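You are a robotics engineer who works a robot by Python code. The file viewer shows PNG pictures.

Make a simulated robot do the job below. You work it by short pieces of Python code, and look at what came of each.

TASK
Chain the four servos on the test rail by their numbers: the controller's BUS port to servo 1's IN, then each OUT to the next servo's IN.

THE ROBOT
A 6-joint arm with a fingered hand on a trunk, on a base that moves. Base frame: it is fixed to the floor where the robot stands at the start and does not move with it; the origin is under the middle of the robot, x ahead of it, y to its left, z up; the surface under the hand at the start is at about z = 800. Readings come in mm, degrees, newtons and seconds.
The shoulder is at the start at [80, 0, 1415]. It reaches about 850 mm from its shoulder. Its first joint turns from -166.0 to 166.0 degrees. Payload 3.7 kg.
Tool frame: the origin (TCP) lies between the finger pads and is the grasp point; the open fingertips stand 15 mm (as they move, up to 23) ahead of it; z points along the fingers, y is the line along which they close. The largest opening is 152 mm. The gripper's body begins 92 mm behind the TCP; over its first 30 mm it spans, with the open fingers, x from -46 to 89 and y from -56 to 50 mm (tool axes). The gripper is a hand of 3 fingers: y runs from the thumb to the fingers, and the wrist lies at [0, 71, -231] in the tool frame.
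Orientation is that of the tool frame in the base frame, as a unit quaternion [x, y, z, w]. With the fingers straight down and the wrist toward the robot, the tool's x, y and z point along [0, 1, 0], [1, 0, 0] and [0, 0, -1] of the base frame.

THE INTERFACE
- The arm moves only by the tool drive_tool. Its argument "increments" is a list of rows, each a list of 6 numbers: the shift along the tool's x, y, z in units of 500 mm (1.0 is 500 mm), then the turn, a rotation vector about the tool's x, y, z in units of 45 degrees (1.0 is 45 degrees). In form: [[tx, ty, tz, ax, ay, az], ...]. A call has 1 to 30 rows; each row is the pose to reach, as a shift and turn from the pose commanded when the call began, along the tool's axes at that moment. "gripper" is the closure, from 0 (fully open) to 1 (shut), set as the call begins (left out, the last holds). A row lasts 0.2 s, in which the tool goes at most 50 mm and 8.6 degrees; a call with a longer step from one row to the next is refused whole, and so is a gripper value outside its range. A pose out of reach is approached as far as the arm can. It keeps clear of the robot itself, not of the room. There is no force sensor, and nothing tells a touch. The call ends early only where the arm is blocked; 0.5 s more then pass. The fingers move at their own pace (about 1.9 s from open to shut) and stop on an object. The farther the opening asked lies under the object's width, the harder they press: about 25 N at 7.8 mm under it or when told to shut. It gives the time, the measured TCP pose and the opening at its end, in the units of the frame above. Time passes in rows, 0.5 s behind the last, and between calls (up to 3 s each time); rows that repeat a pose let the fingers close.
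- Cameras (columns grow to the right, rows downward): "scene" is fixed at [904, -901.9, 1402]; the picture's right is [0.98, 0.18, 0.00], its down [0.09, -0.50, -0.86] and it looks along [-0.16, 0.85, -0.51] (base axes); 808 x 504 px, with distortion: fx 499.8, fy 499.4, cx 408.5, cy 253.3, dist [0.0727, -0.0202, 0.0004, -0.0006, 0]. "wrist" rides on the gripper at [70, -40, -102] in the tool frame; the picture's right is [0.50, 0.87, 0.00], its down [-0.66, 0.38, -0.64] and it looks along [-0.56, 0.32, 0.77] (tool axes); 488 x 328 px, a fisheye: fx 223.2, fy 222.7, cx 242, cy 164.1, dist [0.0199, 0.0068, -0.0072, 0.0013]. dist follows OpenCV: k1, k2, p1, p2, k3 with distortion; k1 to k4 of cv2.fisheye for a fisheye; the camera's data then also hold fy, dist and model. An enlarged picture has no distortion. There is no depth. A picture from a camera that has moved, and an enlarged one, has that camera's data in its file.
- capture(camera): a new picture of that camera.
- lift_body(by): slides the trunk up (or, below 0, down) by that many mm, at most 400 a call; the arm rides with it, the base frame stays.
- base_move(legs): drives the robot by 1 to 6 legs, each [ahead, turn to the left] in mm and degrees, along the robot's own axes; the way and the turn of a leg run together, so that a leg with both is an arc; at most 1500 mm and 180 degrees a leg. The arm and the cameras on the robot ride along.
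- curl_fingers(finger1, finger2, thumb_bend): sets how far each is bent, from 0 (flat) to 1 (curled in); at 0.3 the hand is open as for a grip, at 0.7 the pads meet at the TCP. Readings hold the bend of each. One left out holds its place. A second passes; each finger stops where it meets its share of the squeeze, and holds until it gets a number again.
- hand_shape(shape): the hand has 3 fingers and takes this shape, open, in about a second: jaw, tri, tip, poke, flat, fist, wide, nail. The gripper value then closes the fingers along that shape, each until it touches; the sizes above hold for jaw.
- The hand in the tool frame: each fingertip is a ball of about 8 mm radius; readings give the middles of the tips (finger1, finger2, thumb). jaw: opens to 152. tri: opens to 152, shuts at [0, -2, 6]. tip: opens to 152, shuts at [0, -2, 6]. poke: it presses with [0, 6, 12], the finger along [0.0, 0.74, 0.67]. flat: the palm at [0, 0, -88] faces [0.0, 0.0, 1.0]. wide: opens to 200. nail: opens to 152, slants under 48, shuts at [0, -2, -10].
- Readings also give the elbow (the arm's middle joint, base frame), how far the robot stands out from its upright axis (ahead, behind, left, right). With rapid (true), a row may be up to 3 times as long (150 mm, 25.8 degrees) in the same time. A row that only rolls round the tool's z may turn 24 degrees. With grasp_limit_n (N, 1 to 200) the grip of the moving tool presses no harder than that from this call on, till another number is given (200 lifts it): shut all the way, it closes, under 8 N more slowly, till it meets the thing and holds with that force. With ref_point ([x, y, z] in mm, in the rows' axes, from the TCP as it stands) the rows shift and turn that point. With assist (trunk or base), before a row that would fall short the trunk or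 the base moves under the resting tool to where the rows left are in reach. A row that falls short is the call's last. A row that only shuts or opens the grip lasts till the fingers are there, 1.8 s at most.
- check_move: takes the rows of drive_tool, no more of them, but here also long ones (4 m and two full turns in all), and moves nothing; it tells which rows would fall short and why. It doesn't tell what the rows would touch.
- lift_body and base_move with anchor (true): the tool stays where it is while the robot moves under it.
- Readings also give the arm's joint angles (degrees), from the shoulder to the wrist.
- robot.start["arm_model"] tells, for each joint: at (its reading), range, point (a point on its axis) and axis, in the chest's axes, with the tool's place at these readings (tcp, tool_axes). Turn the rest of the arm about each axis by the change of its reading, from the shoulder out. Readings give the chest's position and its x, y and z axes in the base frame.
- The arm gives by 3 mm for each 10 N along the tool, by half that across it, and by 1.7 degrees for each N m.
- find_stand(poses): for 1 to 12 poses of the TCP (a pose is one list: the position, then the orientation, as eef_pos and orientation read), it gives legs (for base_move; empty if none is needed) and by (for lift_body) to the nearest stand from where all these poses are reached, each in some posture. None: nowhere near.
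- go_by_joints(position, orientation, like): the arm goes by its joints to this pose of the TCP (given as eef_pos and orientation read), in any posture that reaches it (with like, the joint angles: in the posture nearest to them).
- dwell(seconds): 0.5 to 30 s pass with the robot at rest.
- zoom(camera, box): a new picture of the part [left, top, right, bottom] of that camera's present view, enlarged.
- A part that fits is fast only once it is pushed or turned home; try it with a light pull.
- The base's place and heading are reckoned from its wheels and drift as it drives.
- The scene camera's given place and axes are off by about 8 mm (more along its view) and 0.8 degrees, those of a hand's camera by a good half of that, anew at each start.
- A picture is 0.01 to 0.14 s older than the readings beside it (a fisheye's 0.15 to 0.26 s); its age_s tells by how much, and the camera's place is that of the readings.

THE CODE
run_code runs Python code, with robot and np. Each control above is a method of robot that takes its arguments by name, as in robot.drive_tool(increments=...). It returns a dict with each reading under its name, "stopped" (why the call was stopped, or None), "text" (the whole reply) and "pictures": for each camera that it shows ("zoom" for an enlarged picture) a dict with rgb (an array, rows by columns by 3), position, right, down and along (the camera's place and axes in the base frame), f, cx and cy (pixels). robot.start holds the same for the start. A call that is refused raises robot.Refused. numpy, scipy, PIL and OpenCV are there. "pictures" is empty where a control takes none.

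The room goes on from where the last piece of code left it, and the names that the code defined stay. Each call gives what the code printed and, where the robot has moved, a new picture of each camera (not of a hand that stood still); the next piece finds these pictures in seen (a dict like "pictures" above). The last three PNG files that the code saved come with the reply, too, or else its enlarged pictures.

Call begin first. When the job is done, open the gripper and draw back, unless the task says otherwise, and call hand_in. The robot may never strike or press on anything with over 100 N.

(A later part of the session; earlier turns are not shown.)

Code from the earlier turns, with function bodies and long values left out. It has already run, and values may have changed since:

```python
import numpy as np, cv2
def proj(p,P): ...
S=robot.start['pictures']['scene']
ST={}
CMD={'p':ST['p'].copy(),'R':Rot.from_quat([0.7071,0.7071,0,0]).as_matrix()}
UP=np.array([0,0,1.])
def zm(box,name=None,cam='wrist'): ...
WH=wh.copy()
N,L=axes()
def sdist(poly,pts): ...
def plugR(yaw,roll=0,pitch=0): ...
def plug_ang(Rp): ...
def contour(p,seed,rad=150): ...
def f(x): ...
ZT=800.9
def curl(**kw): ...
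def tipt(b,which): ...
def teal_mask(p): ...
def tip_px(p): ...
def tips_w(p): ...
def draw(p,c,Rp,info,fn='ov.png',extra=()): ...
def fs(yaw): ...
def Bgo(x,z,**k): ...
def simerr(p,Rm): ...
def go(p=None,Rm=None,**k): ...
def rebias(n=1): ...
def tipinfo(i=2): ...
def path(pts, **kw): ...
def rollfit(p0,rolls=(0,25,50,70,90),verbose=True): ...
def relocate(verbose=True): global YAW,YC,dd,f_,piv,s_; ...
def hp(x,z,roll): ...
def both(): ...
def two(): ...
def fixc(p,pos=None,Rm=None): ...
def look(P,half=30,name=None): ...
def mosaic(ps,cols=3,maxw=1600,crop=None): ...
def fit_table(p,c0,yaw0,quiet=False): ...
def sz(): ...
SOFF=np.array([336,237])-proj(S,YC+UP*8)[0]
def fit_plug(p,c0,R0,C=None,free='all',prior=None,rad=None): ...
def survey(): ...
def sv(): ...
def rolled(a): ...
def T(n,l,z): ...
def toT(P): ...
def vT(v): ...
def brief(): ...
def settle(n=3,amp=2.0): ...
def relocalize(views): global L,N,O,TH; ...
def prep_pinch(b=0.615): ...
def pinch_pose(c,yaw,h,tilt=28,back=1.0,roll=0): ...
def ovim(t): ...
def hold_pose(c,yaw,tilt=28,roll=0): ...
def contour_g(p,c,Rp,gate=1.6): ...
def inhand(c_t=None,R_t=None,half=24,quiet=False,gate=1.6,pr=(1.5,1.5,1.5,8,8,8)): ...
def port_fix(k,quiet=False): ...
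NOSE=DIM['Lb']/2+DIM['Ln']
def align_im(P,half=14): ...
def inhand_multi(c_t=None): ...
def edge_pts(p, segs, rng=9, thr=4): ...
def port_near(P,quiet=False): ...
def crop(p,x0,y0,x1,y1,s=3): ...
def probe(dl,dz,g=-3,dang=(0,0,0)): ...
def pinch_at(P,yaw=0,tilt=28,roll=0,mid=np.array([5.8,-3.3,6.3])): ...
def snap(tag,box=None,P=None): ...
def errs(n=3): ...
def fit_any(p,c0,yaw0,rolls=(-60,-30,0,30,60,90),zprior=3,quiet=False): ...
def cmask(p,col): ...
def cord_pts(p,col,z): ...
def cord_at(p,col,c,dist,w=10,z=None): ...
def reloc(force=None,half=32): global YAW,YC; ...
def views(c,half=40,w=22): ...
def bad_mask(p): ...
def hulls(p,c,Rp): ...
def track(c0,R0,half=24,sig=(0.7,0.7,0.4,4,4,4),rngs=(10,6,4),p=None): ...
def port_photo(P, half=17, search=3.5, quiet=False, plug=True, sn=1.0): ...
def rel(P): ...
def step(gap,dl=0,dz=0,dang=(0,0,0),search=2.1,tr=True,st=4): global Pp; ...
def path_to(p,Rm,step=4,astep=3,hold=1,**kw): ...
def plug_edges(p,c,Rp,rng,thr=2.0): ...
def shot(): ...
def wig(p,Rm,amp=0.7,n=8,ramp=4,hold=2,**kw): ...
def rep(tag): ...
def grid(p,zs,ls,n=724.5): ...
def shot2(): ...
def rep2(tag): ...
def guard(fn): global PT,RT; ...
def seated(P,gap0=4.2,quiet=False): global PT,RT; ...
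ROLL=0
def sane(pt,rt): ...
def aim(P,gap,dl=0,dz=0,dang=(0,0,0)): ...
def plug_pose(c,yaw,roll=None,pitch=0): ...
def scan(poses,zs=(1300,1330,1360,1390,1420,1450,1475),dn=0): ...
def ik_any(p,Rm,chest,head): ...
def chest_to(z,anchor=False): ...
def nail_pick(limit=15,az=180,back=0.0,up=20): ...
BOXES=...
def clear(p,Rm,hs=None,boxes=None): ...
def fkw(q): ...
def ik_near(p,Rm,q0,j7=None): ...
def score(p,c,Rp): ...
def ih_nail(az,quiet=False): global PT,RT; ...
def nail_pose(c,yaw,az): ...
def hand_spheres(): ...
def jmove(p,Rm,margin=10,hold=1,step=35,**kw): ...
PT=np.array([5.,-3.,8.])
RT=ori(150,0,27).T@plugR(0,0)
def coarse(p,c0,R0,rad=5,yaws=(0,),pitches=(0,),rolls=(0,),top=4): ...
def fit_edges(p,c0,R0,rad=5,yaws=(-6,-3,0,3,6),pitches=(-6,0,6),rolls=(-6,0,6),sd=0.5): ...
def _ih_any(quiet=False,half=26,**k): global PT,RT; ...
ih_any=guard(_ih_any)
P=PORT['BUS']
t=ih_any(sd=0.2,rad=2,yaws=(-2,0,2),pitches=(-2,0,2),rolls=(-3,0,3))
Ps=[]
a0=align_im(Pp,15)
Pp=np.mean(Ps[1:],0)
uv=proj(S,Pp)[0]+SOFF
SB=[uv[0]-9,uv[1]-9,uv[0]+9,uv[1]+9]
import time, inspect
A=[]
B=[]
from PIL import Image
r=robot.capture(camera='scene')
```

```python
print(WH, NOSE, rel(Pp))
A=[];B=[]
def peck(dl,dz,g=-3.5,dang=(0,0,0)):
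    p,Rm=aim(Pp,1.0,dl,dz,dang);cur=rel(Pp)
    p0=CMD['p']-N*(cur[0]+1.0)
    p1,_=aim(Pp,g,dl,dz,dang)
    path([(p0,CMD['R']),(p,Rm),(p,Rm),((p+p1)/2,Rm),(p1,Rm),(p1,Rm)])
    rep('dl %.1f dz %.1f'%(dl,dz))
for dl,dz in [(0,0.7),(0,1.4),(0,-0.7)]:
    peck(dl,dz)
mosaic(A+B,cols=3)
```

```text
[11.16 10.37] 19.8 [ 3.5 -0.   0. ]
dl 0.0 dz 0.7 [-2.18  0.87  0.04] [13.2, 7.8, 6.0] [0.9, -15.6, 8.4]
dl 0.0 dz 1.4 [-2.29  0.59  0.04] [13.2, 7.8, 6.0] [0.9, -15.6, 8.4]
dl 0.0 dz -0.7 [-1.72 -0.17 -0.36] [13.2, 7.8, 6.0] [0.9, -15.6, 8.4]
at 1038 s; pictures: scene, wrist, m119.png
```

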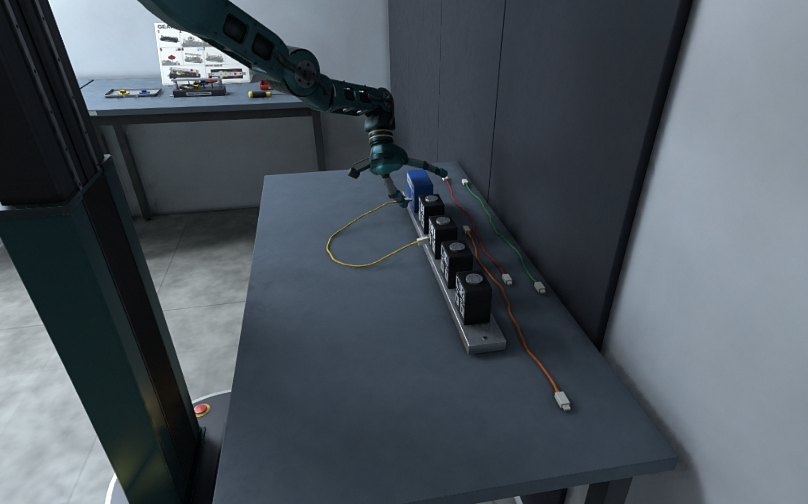

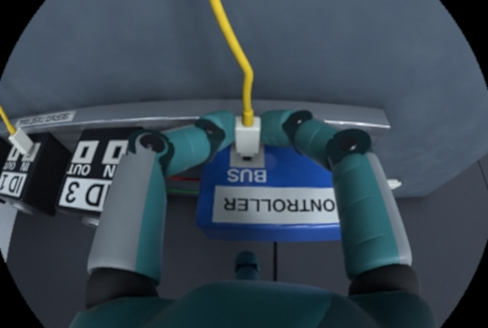

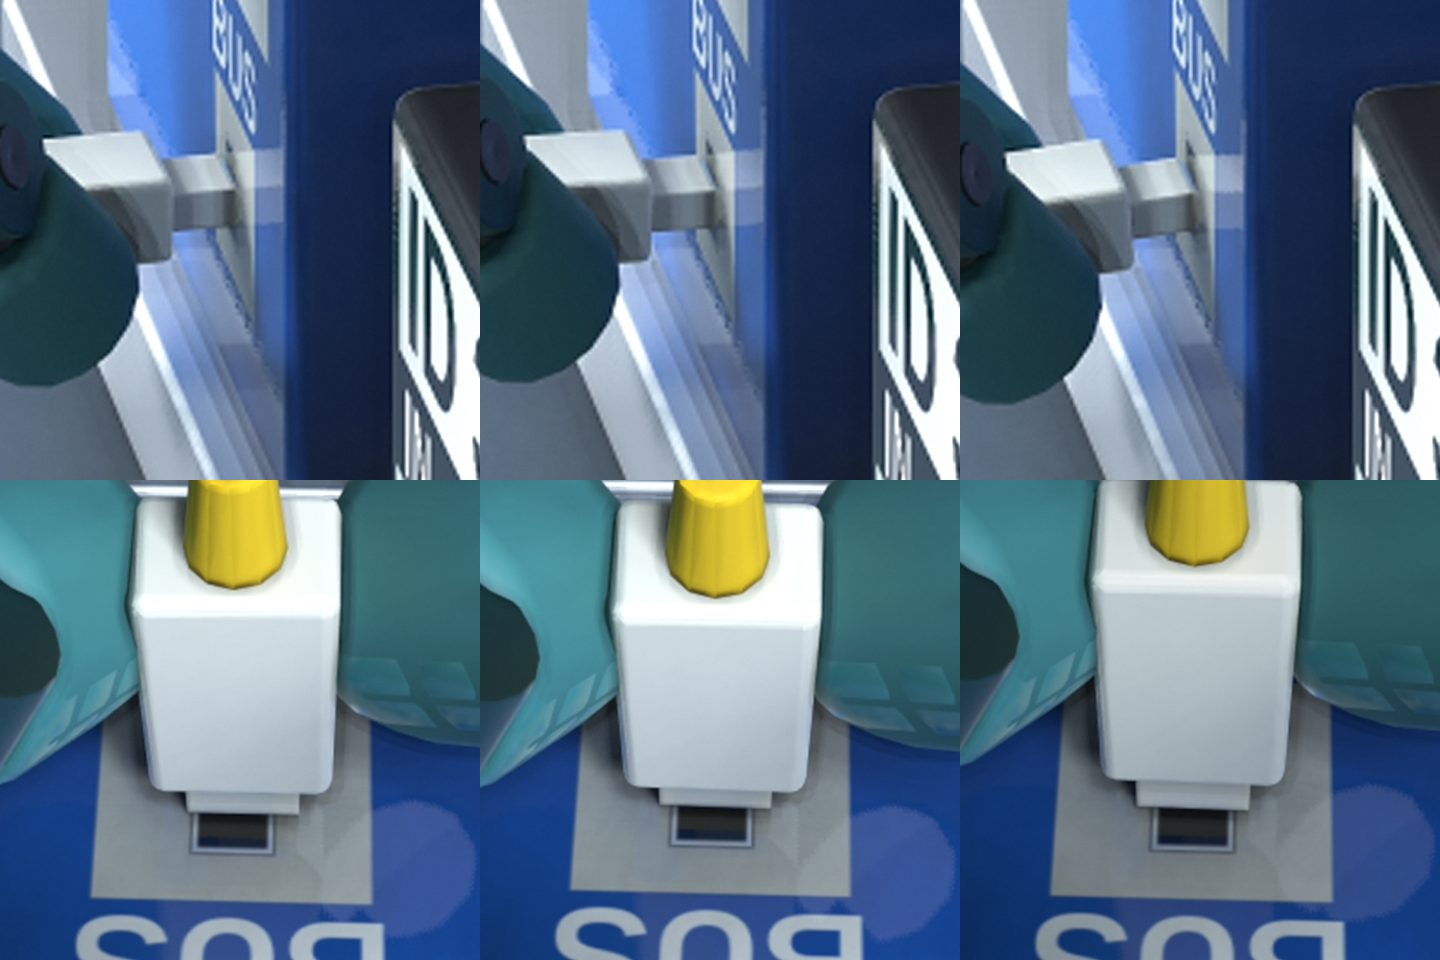

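```python
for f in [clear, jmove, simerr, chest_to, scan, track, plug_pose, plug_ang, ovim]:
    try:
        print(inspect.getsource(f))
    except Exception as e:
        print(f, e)
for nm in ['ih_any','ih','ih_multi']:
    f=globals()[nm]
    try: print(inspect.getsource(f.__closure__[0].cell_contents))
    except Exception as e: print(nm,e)
go(CMD['p']-N*8,step=4,hold=1,quiet=True)
go(CMD['p']-N*30,step=10,hold=2)
t=ih_any();print(PT,plug_ang(CMD['R']@RT))
```

```text
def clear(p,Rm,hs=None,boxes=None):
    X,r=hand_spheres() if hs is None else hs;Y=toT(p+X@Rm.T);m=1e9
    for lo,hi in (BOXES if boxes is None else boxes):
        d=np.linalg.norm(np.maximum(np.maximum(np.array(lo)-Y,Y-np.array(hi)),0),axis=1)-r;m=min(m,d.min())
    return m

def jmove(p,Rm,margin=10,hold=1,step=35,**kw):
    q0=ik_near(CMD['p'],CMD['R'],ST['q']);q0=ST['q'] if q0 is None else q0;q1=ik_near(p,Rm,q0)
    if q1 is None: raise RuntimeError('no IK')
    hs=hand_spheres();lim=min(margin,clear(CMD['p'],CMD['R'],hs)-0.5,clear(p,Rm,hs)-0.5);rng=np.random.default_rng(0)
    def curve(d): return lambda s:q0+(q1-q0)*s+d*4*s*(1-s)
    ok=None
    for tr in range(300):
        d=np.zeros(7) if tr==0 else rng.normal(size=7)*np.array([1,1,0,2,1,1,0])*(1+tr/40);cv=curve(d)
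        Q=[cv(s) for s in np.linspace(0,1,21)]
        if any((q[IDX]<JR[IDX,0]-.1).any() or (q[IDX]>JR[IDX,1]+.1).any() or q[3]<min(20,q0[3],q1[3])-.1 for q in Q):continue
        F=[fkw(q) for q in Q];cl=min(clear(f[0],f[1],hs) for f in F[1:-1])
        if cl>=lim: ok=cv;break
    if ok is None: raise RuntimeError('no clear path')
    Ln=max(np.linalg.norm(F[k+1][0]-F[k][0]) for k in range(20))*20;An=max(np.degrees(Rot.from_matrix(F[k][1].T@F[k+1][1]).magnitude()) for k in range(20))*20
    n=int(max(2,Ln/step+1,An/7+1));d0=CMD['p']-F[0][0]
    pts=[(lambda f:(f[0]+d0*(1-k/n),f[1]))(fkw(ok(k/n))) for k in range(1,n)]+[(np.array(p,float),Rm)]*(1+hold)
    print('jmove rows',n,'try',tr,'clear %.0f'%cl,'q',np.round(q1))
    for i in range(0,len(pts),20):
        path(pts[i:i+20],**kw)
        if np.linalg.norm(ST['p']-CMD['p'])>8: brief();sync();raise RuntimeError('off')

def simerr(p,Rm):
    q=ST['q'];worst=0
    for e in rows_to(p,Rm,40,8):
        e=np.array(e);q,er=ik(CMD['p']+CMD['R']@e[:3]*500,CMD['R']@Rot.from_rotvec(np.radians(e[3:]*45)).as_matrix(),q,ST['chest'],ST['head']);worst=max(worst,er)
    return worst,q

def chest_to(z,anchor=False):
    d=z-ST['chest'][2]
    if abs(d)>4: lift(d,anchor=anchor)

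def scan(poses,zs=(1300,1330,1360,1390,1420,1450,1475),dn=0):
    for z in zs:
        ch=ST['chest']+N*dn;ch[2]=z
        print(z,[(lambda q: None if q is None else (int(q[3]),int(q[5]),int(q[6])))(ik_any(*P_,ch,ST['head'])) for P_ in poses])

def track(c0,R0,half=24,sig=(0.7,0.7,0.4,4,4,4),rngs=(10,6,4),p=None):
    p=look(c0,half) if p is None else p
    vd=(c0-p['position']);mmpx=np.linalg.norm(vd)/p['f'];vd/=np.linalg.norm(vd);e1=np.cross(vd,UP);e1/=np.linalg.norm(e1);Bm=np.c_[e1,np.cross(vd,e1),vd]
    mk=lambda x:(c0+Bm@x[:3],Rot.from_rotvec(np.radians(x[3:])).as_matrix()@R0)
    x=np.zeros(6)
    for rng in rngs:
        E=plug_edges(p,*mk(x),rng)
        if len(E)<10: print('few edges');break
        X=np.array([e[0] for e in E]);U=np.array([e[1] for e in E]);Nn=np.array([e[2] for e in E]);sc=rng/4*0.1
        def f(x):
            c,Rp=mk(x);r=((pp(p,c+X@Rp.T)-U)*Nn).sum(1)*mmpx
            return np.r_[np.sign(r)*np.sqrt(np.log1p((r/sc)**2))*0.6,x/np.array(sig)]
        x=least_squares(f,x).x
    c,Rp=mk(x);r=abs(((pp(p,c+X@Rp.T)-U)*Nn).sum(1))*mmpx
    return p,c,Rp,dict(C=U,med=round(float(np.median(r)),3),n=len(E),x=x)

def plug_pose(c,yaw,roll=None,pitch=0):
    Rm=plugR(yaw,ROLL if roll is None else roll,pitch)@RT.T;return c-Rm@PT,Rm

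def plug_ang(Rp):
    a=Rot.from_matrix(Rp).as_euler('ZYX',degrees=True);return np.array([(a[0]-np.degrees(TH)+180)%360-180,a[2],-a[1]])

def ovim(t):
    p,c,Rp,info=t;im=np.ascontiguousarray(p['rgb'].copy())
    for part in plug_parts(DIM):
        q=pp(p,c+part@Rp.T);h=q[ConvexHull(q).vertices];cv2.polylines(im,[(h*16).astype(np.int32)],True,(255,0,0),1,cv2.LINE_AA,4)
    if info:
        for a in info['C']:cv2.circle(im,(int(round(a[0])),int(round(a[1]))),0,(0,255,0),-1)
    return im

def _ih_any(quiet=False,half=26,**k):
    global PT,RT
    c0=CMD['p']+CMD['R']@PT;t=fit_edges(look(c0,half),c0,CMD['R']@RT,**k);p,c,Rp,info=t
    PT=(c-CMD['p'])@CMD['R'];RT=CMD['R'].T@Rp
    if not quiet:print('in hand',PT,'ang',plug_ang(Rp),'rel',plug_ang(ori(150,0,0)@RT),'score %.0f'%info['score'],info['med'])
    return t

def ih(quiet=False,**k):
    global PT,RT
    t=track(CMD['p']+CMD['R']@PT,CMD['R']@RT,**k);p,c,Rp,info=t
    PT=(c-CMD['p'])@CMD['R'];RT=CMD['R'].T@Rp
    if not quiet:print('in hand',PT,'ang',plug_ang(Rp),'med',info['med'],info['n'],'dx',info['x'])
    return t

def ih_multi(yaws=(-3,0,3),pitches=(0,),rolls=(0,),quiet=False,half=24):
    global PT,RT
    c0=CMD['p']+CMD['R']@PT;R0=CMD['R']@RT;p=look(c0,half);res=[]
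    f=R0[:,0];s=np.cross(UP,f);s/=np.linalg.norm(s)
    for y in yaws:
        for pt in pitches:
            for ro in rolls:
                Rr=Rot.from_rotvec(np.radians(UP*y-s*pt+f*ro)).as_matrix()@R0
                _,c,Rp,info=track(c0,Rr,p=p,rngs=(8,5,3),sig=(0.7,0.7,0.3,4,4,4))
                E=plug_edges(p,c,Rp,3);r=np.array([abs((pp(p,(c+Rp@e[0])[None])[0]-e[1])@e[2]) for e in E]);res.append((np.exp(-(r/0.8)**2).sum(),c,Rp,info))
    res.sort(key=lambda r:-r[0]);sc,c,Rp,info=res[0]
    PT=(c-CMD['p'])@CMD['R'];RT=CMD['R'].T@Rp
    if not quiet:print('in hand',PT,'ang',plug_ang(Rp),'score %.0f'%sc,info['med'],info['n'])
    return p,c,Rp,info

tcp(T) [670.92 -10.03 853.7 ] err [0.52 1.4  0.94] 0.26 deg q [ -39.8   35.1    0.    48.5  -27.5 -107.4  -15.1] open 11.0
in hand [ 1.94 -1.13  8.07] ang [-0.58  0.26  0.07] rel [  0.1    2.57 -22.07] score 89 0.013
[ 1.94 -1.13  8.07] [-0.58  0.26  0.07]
at 1040 s; pictures: scene, wrist, 1817_zoom.png
```

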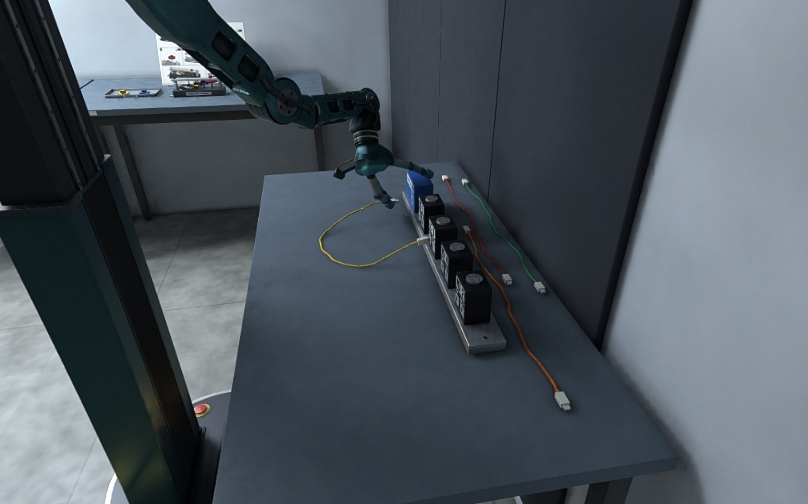

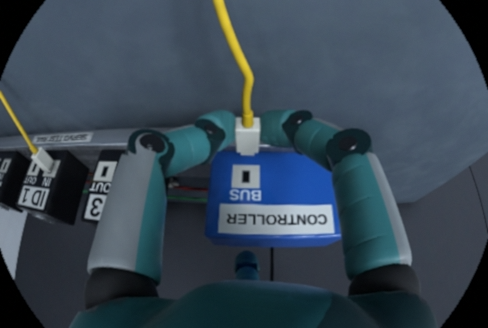

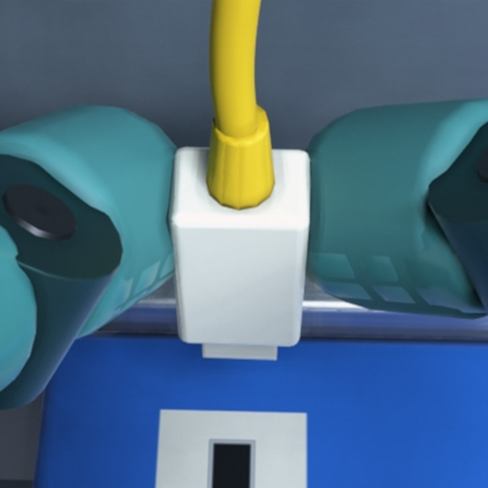

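```python
print(BOXES)
def edge_pose(yaw,el,dz,gap):
    Rp=plugR(yaw,0,0);e=np.array([NOSE,-4.4*np.sign(yaw),0])
    c=Pp-N*gap+L*el+UP*dz-Rp@e;Rm=Rp@RT.T
    return c-Rm@PT,Rm
hs=hand_spheres()
for yaw in (0.1,12,15,18,-12,-15,-18):
    P_=edge_pose(yaw,-1.5*np.sign(yaw),0,-1.5)
    print(yaw,'%.1f'%clear(*P_,hs),simerr(*P_))
```

```text
[((320, -760, 0), (965, 310, 800.9)), ((712, -580, 0), (792, 104, 821)), ((724, -512, 0), (778, 66, 897)), ((965, -2000, 0), (1200, 2000, 3000)), ((685, -495, 0), (725, 0, 854))]
0.1 -10.0 (2.8368751294868687e-12, array([-37.7 ,  46.03,   0.  ,  26.44, -27.78, -96.32, -12.72]))
12 -10.0 (2.634067007896112e-13, array([-37.12,  37.05,   0.  ,  44.59, -32.52, -98.12, -27.95]))
15 -10.0 (1.594068498216224e-12, array([-36.89,  35.49,   0.  ,  47.56, -33.43, -97.55, -31.44]))
18 -10.0 (6.795589090870282e-13, array([-36.61,  34.07,   0.  ,  50.22, -34.22, -96.77, -34.86]))
-12 -10.0 (7.524967435880937, array([-37.25,  52.28,   0.  ,  13.51, -22.28, -93.32,  -0.  ]))
-15 -10.0 (10.51764306710338, array([-37.18,  52.44,   0.  ,  13.51, -20.82, -93.83,   2.39]))
-18 -10.0 (13.48680239246694, array([-37.09,  52.61,   0.  ,  13.51, -19.33, -94.28,   4.77]))
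at 1040 s; pictures: none, as the robot has not moved
```

```python
BX=[BOXES[0],BOXES[1],((724,-40,0),(778,66,897)),((724,-512,0),(778,-92,897)),BOXES[3]]
for yaw in (0.1,12,15,18):
    P_=edge_pose(yaw,-1.5*np.sign(yaw),0,-1.5)
    X,r=hs
    print(yaw,[round(clear(*P_,(X[i:i+1],r[i:i+1]),BX),1) for i in range(len(r))])
```

```text
0.1 [np.float64(12.2), np.float64(26.9), np.float64(43.1), np.float64(48.9), np.float64(21.3), np.float64(10.3), np.float64(19.8), np.float64(28.6), np.float64(12.3), np.float64(28.4), np.float64(47.5), np.float64(51.7), np.float64(35.4), np.float64(100.2), np.float64(139.5)]
12 [np.float64(15.3), np.float64(33.3), np.float64(52.7), np.float64(57.2), np.float64(18.4), np.float64(9.5), np.float64(19.8), np.float64(28.6), np.float64(9.9), np.float64(23.0), np.float64(42.5), np.float64(46.4), np.float64(35.8), np.float64(100.2), np.float64(145.1)]
15 [np.float64(15.9), np.float64(34.6), np.float64(54.7), np.float64(58.8), np.float64(17.2), np.float64(9.3), np.float64(19.8), np.float64(28.6), np.float64(9.1), np.float64(21.6), np.float64(39.9), np.float64(45.1), np.float64(35.6), np.float64(100.2), np.float64(146.4)]
18 [np.float64(16.4), np.float64(35.7), np.float64(56.5), np.float64(60.2), np.float64(15.9), np.float64(9.2), np.float64(19.8), np.float64(28.6), np.float64(8.3), np.float64(20.3), np.float64(36.2), np.float64(43.9), np.float64(35.3), np.float64(100.2), np.float64(147.6)]
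at 1040 s; pictures: none, as the robot has not moved
```

```python
go(*edge_pose(18,-1.5,0,20),step=15,hold=2)
go(*edge_pose(18,-1.5,0,8),step=6,hold=2)
Pq=[port_photo(Pp) for _ in range(1)]
A=[];B=[]
def eprobe(el,dz,g=-2.6,yaw=18):
    p,Rm=edge_pose(yaw,el,dz,3.0);p1,_=edge_pose(yaw,el,dz,g)
    p0=CMD['p']+N*((p-CMD['p'])@N)
    path([(p0,Rm),(p0,Rm),(p,Rm),(p,Rm),(p,Rm),(p+(p1-p)*.4,Rm),(p+(p1-p)*.7,Rm),(p1,Rm),(p1,Rm)])
    rep('el %.1f dz %.1f'%(el,dz))
for el,dz in [(7,0),(-1.5,0),(-1.5,2),(-3.9,0)]:
    eprobe(el,dz)
go(CMD['p']-N*6,step=3,quiet=True)
mosaic(A+B,cols=4,maxw=1920)
```

```text
tcp(T) [684.62 -14.82 853.7 ] err [0.04 0.21 0.3 ] 0.43 deg q [ -38.    29.8    0.    58.2  -34.2 -100.7  -35.5] open 11.0
tcp(T) [696.74 -14.81 853.5 ] err [0.17 0.22 0.1 ] 0.43 deg q [-37.1  32.2   0.   54.1 -34.2 -98.7 -35.2] open 11.0
port offset [ 0.01 -0.12  0.01] corr 0.88 64 med px 0.17
el 7.0 dz 0.0 [-1.61  1.16  0.8 ] [13.2, 7.8, 6.0] [0.9, -15.6, 8.4]
el -1.5 dz 0.0 [-0.46  0.2  -0.8 ] [13.2, 7.8, 6.0] [0.9, -15.6, 8.4]
el -1.5 dz 2.0 [-0.72  0.62  0.9 ] [13.2, 7.8, 6.0] [0.9, -15.6, 8.4]
el -3.9 dz 0.0 [0.91 0.89 1.  ] [15.6, 7.7, 6.9] [-0.7, -15.1, 4.0]
at 1052 s; pictures: scene, wrist, m120.png
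```

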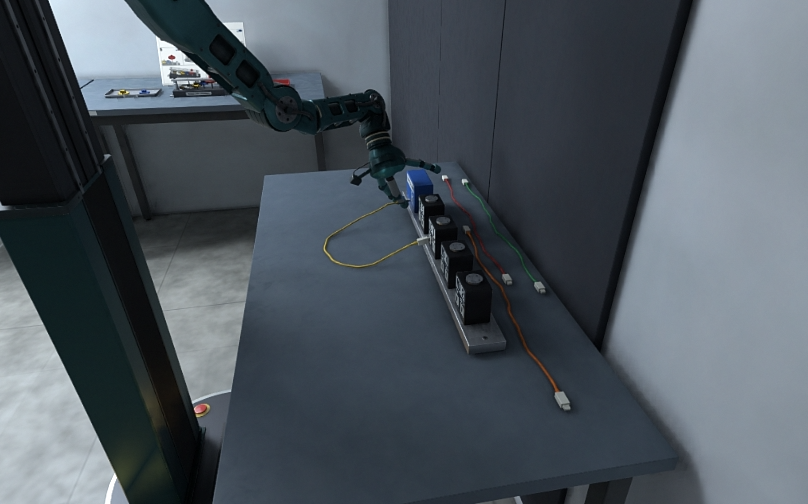

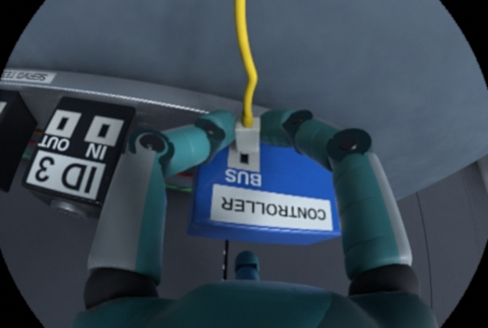

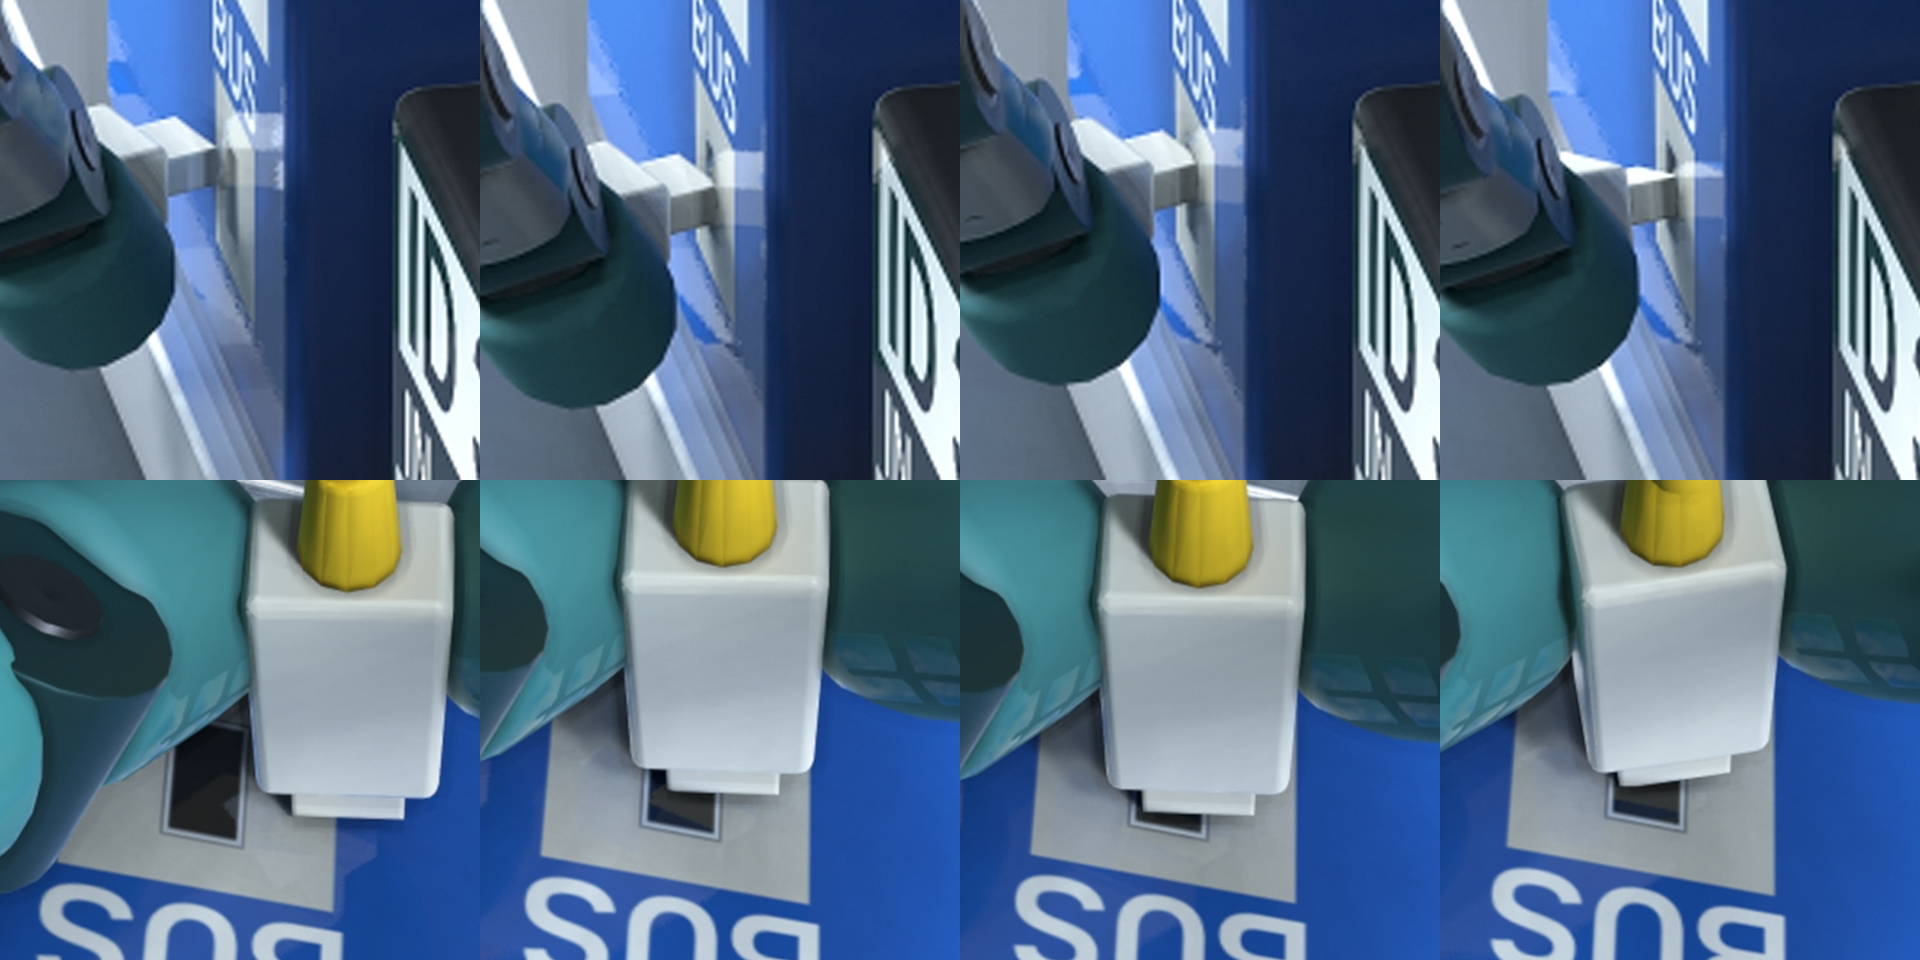

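```python
go(CMD['p']-N*28,step=10,hold=2)
print(ST['r']['fingertips'],ST['r'].get('bend'))
t=ih_any(sd=(1.5,1.5,1.5,8,8,8)) if False else ih_any()
mosaic([t[0],ovim(t)],cols=2)
```

```text
tcp(T) [672.41 -17.79 853.8 ] err [-0.77 -0.36  0.4 ] 0.22 deg q [ -38.7   27.4    0.    62.4  -34.2 -102.6  -36. ] open 11.4
[[14.0, 7.8, 5.5], [-98.8, 56.7, -13.8], [0.0, -14.4, 6.5]] [0.66, 0.0, 0.67]
in hand [ 2.82 -0.19  7.52] ang [19.36 -5.25  0.98] rel [  1.52  -2.15 -21.03] score 83 0.02
at 1053 s; pictures: scene, wrist, m121.png
```

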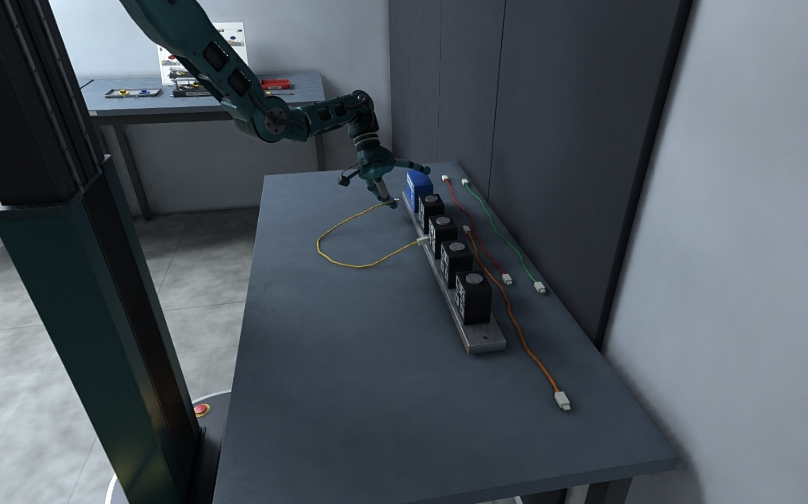

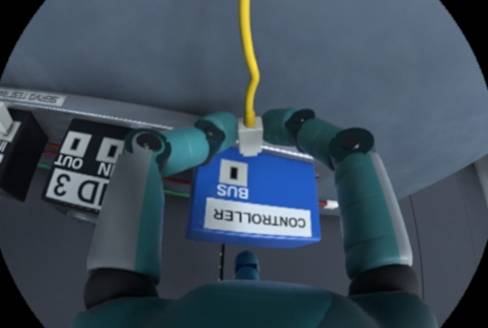

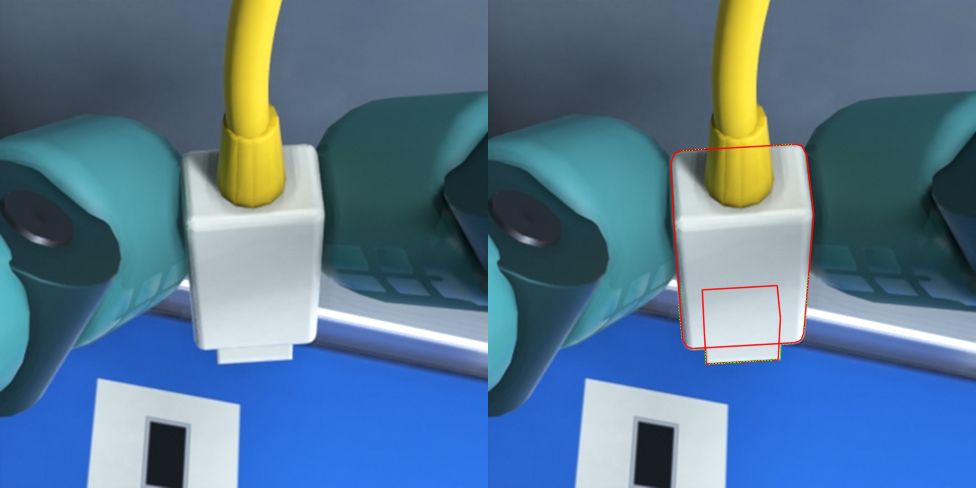

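```python
def en(a,x0,y0,w,h,s=4): return cv2.resize(a[y0:y0+h,x0:x0+w],None,fx=s,fy=s,interpolation=cv2.INTER_CUBIC)
mosaic([en(A[0],150,90,120,150),en(A[1],150,120,120,150),en(A[2],150,100,120,150),en(A[3],150,120,120,150),
        en(B[0],275,270,150,110,3.2),en(B[1],150,260,150,110,3.2),en(B[2],150,260,150,110,3.2),en(B[3],150,260,150,110,3.2)],cols=4,maxw=1920)
```

```text
at 1053 s; pictures: m122.png
```

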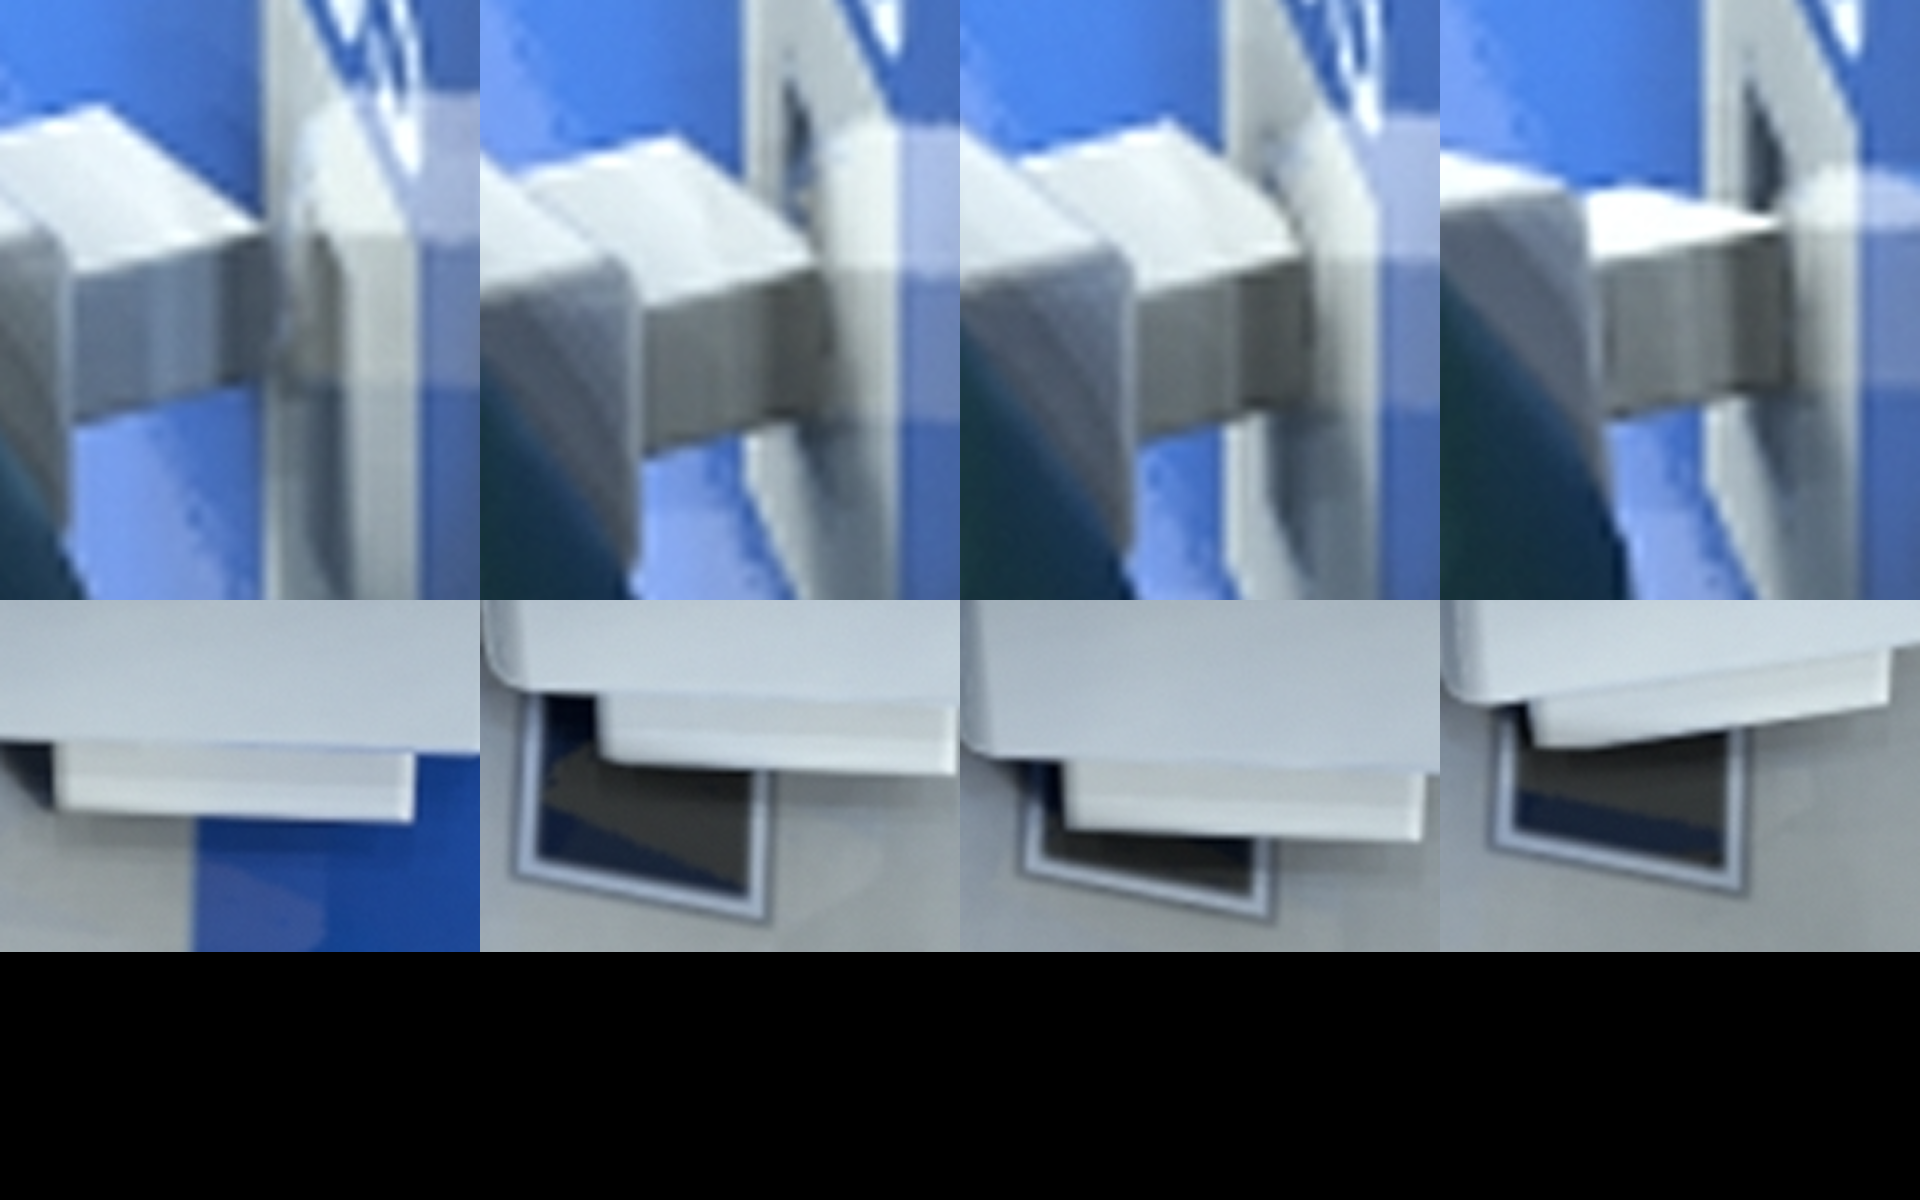

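```python
go(*edge_pose(18,-1.5,0,8),step=8,hold=2)
A=[];B=[];REC=[]
def shot():
    s=zm(SB,cam='scene');w=look(Pp-N*6,16);REC.append((s,w,ST['p'].copy(),CMD['p'].copy()))
    A.append(crop(s,200,100,520,420,1.5));B.append(w['rgb'][4:484,4:484])
def eprobe(el,dz,g=-3.6,yaw=18):
    p,Rm=edge_pose(yaw,el,dz,3.0);p1,_=edge_pose(yaw,el,dz,g)
    p0=CMD['p']+N*((p-CMD['p'])@N)
    path([(p0,Rm),(p0,Rm),(p,Rm),(p,Rm),(p,Rm),(p+(p1-p)*.3,Rm),(p+(p1-p)*.55,Rm),(p+(p1-p)*.8,Rm),(p1,Rm),(p1,Rm),(p1,Rm)])
    rep('el %.1f dz %.1f'%(el,dz))
for el,dz in [(-1.8,0),(-1.8,2),(-1.8,-2),(6,0)]:
    eprobe(el,dz)
go(CMD['p']-N*7,step=3,quiet=True)
mosaic([en(a,130,100,160,160,3) for a in A]+[en(b,140,230,240,160,2) for b in B],cols=4,maxw=1920)
```

```text
tcp(T) [698.27 -15.3  854.9 ] err [0.52 1.44 1.95] 0.28 deg q [-34.4  31.8   0.   56.1 -29.3 -98.7 -37.7] open 11.3
el -1.8 dz 0.0 [-0.79  1.16 -1.15] [14.0, 7.8, 5.5] [0.0, -14.4, 6.5]
el -1.8 dz 2.0 [-0.59  0.55  0.15] [14.0, 7.8, 5.5] [0.0, -14.4, 6.5]
el -1.8 dz -2.0 [-0.91  0.57  0.35] [14.0, 7.8, 5.5] [0.0, -14.4, 6.5]
el 6.0 dz 0.0 [-2.77  1.22 -0.05] [14.0, 7.8, 5.5] [0.0, -14.4, 6.5]
at 1065 s; pictures: scene, wrist, m123.png
```

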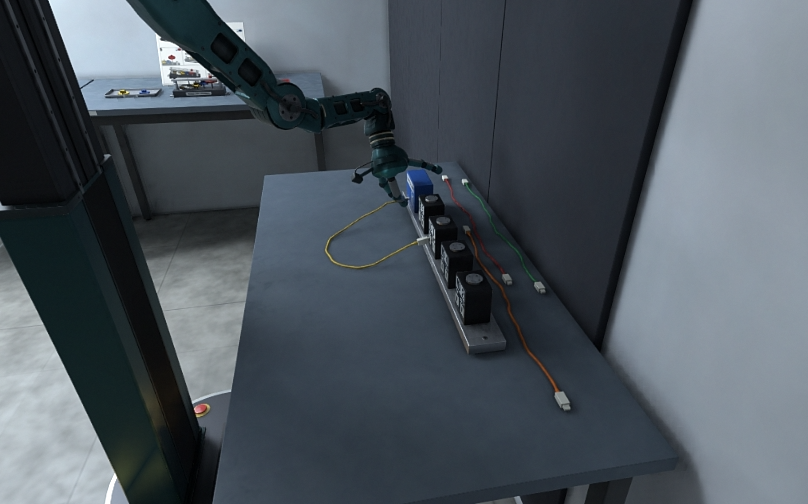

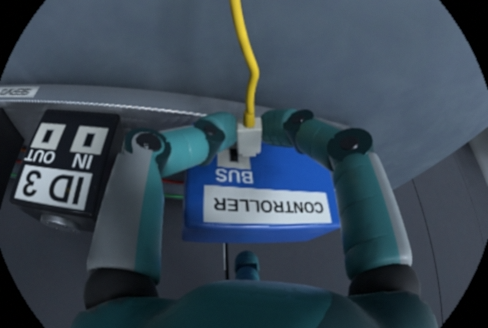

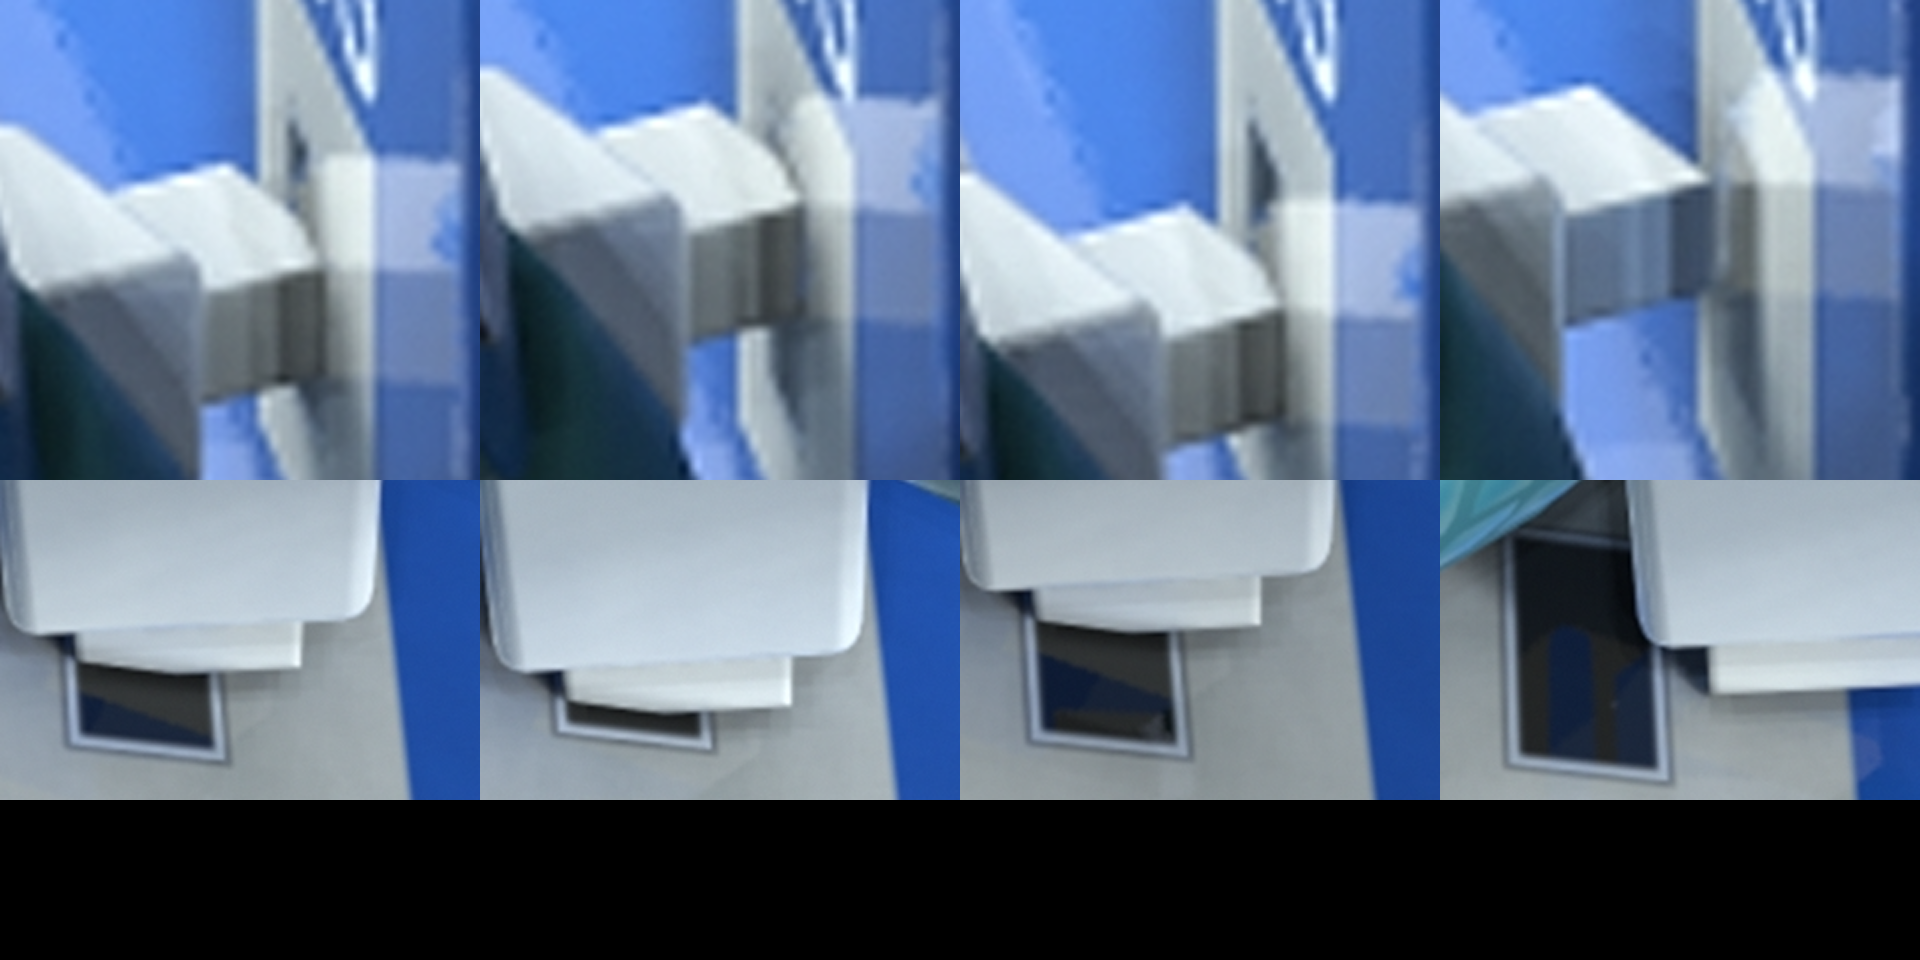

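```python
go(CMD['p']-N*30,step=10,quiet=True)
YC=T(590,-30,ZT+5);YAW=20
P1=plug_pose(YC+UP*35,YAW,0);print(simerr(*P1));go(*P1,hold=1)
P2=plug_pose(YC+UP*5,YAW,0);X,r=hand_spheres();Y=toT(P2[0]+X@P2[1].T);print(np.round(Y[:,2]-ZT,1))
```

```text
(1.2789482884724494e-10, array([ -41.76,   12.75,    0.  ,   85.55,  -29.75, -110.37,  -38.02]))
tcp(T) [590.52 -30.25 850.  ] err [0.31 1.39 1.24] 0.17 deg q [ -41.8   12.8    0.    86.   -29.8 -110.9  -38. ] open 11.3
[ 10.4  24.4  42.1  66.9  71.4  79.9  92.1 101.4   8.6  21.3  37.8  63.3 125.1  89.8 248.9]
at 1067 s; pictures: scene, wrist
```

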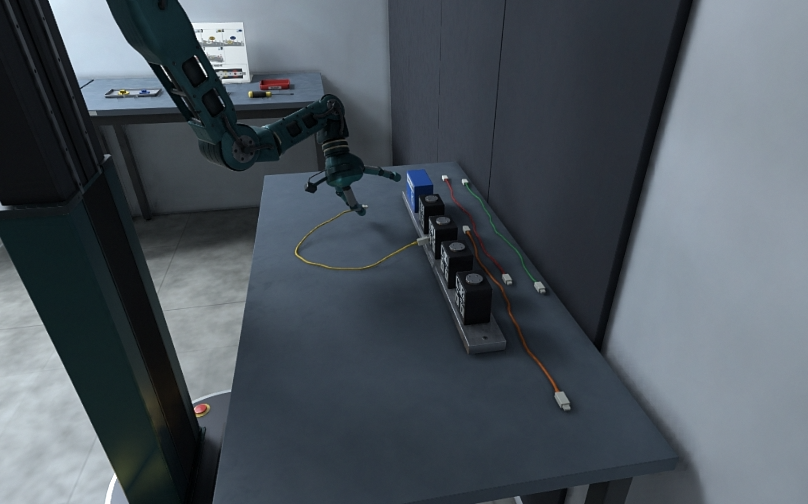

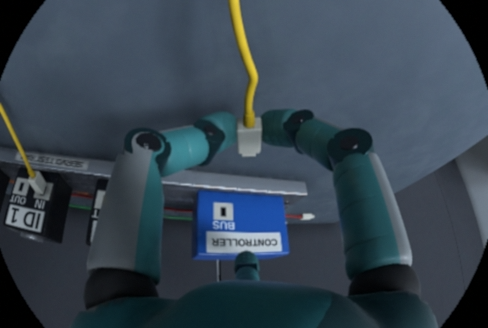

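```python
c=T(590,-60,ZT+45)
P1=plug_pose(c,-55,0);print(simerr(*P1))
jmove(*P1)
uv=proj(S,c+plugR(-55)[:,0]*10)[0]+SOFF
z1=zm([uv[0]-12,uv[1]-9,uv[0]+12,uv[1]+9],cam='scene')
mosaic([z1],cols=1)
```

```text
(33.880320577901124, array([ -36.83,   29.75,    0.  ,   54.08,    2.51, -115.  ,   42.1 ]))
Traceback (most recent call last):
  File "code197", line 3, in <module>
    jmove(*P1)
    ~~~~~^^^^^
  File "code181", line 12, in jmove
    if q1 is None: raise RuntimeError('no IK')
                   ^^^^^^^^^^^^^^^^^^^^^^^^^^^
RuntimeError: no IK
at 1067 s; pictures: none, as the robot has not moved
```

```python
for ro in (0,10,20,-10,-20):
    for pt in (0,-10):
        P1=plug_pose(c+UP*10,-55,ro,pt);q=ik_near(*P1,ST['q']);print(ro,pt,None if q is None else np.round(q),round(clear(*P1),1))
```

```text
0 0 None 43.6
0 -10 None 44.5
10 0 None 41.3
10 -10 None 42.2
20 0 [ -36.    9.    0.   94.    3. -114.   39.] 39.1
20 -10 None 40.1
-10 0 None 43.2
-10 -10 None 43.5
-20 0 None 41.1
-20 -10 None 38.0
at 1067 s; pictures: none, as the robot has not moved
```

```python
c=c+UP*10;P1=plug_pose(c,-55,22,0);jmove(*P1)
uv=proj(S,c+plugR(-55)[:,0]*10)[0]+SOFF
z1=zm([uv[0]-12,uv[1]-9,uv[0]+12,uv[1]+9],cam='scene')
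mosaic([z1],cols=1)
```

```text
jmove rows 12 try 0 clear 23 q [ -36.    8.    0.   96.    3. -113.   39.]
at 1070 s; pictures: scene, wrist, m124.png
```

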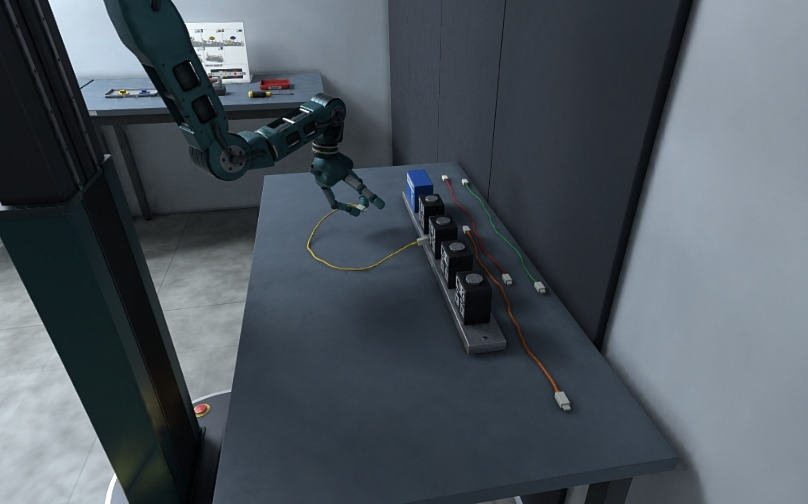

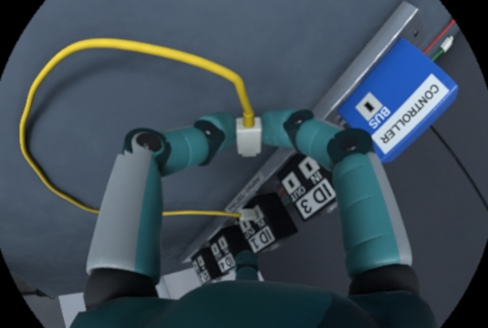

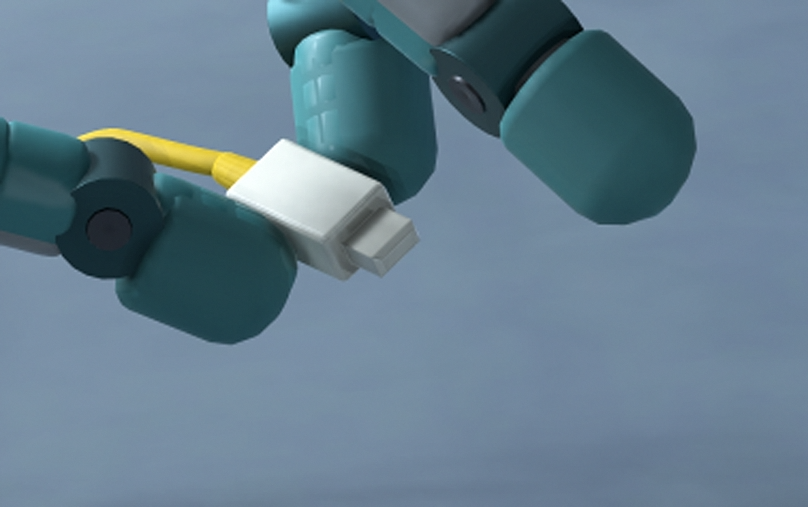

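```python
cn=CMD['p']+CMD['R']@PT+(CMD['R']@RT)[:,0]*17
uv=proj(S,cn)[0]+SOFF
z1=zm([uv[0]-8,uv[1]-5,uv[0]+6,uv[1]+5],cam='scene')
z2=look(cn,9)
def ce(a,lo=2,hi=99.5):
    a=a.astype(float);l,h=np.percentile(a,[lo,hi]);return np.clip((a-l)/(h-l)*255,0,255).astype(np.uint8)
mosaic([ce(z1['rgb']),ce(z2['rgb'])],cols=2)
```

```text
at 1070 s; pictures: m125.png
```

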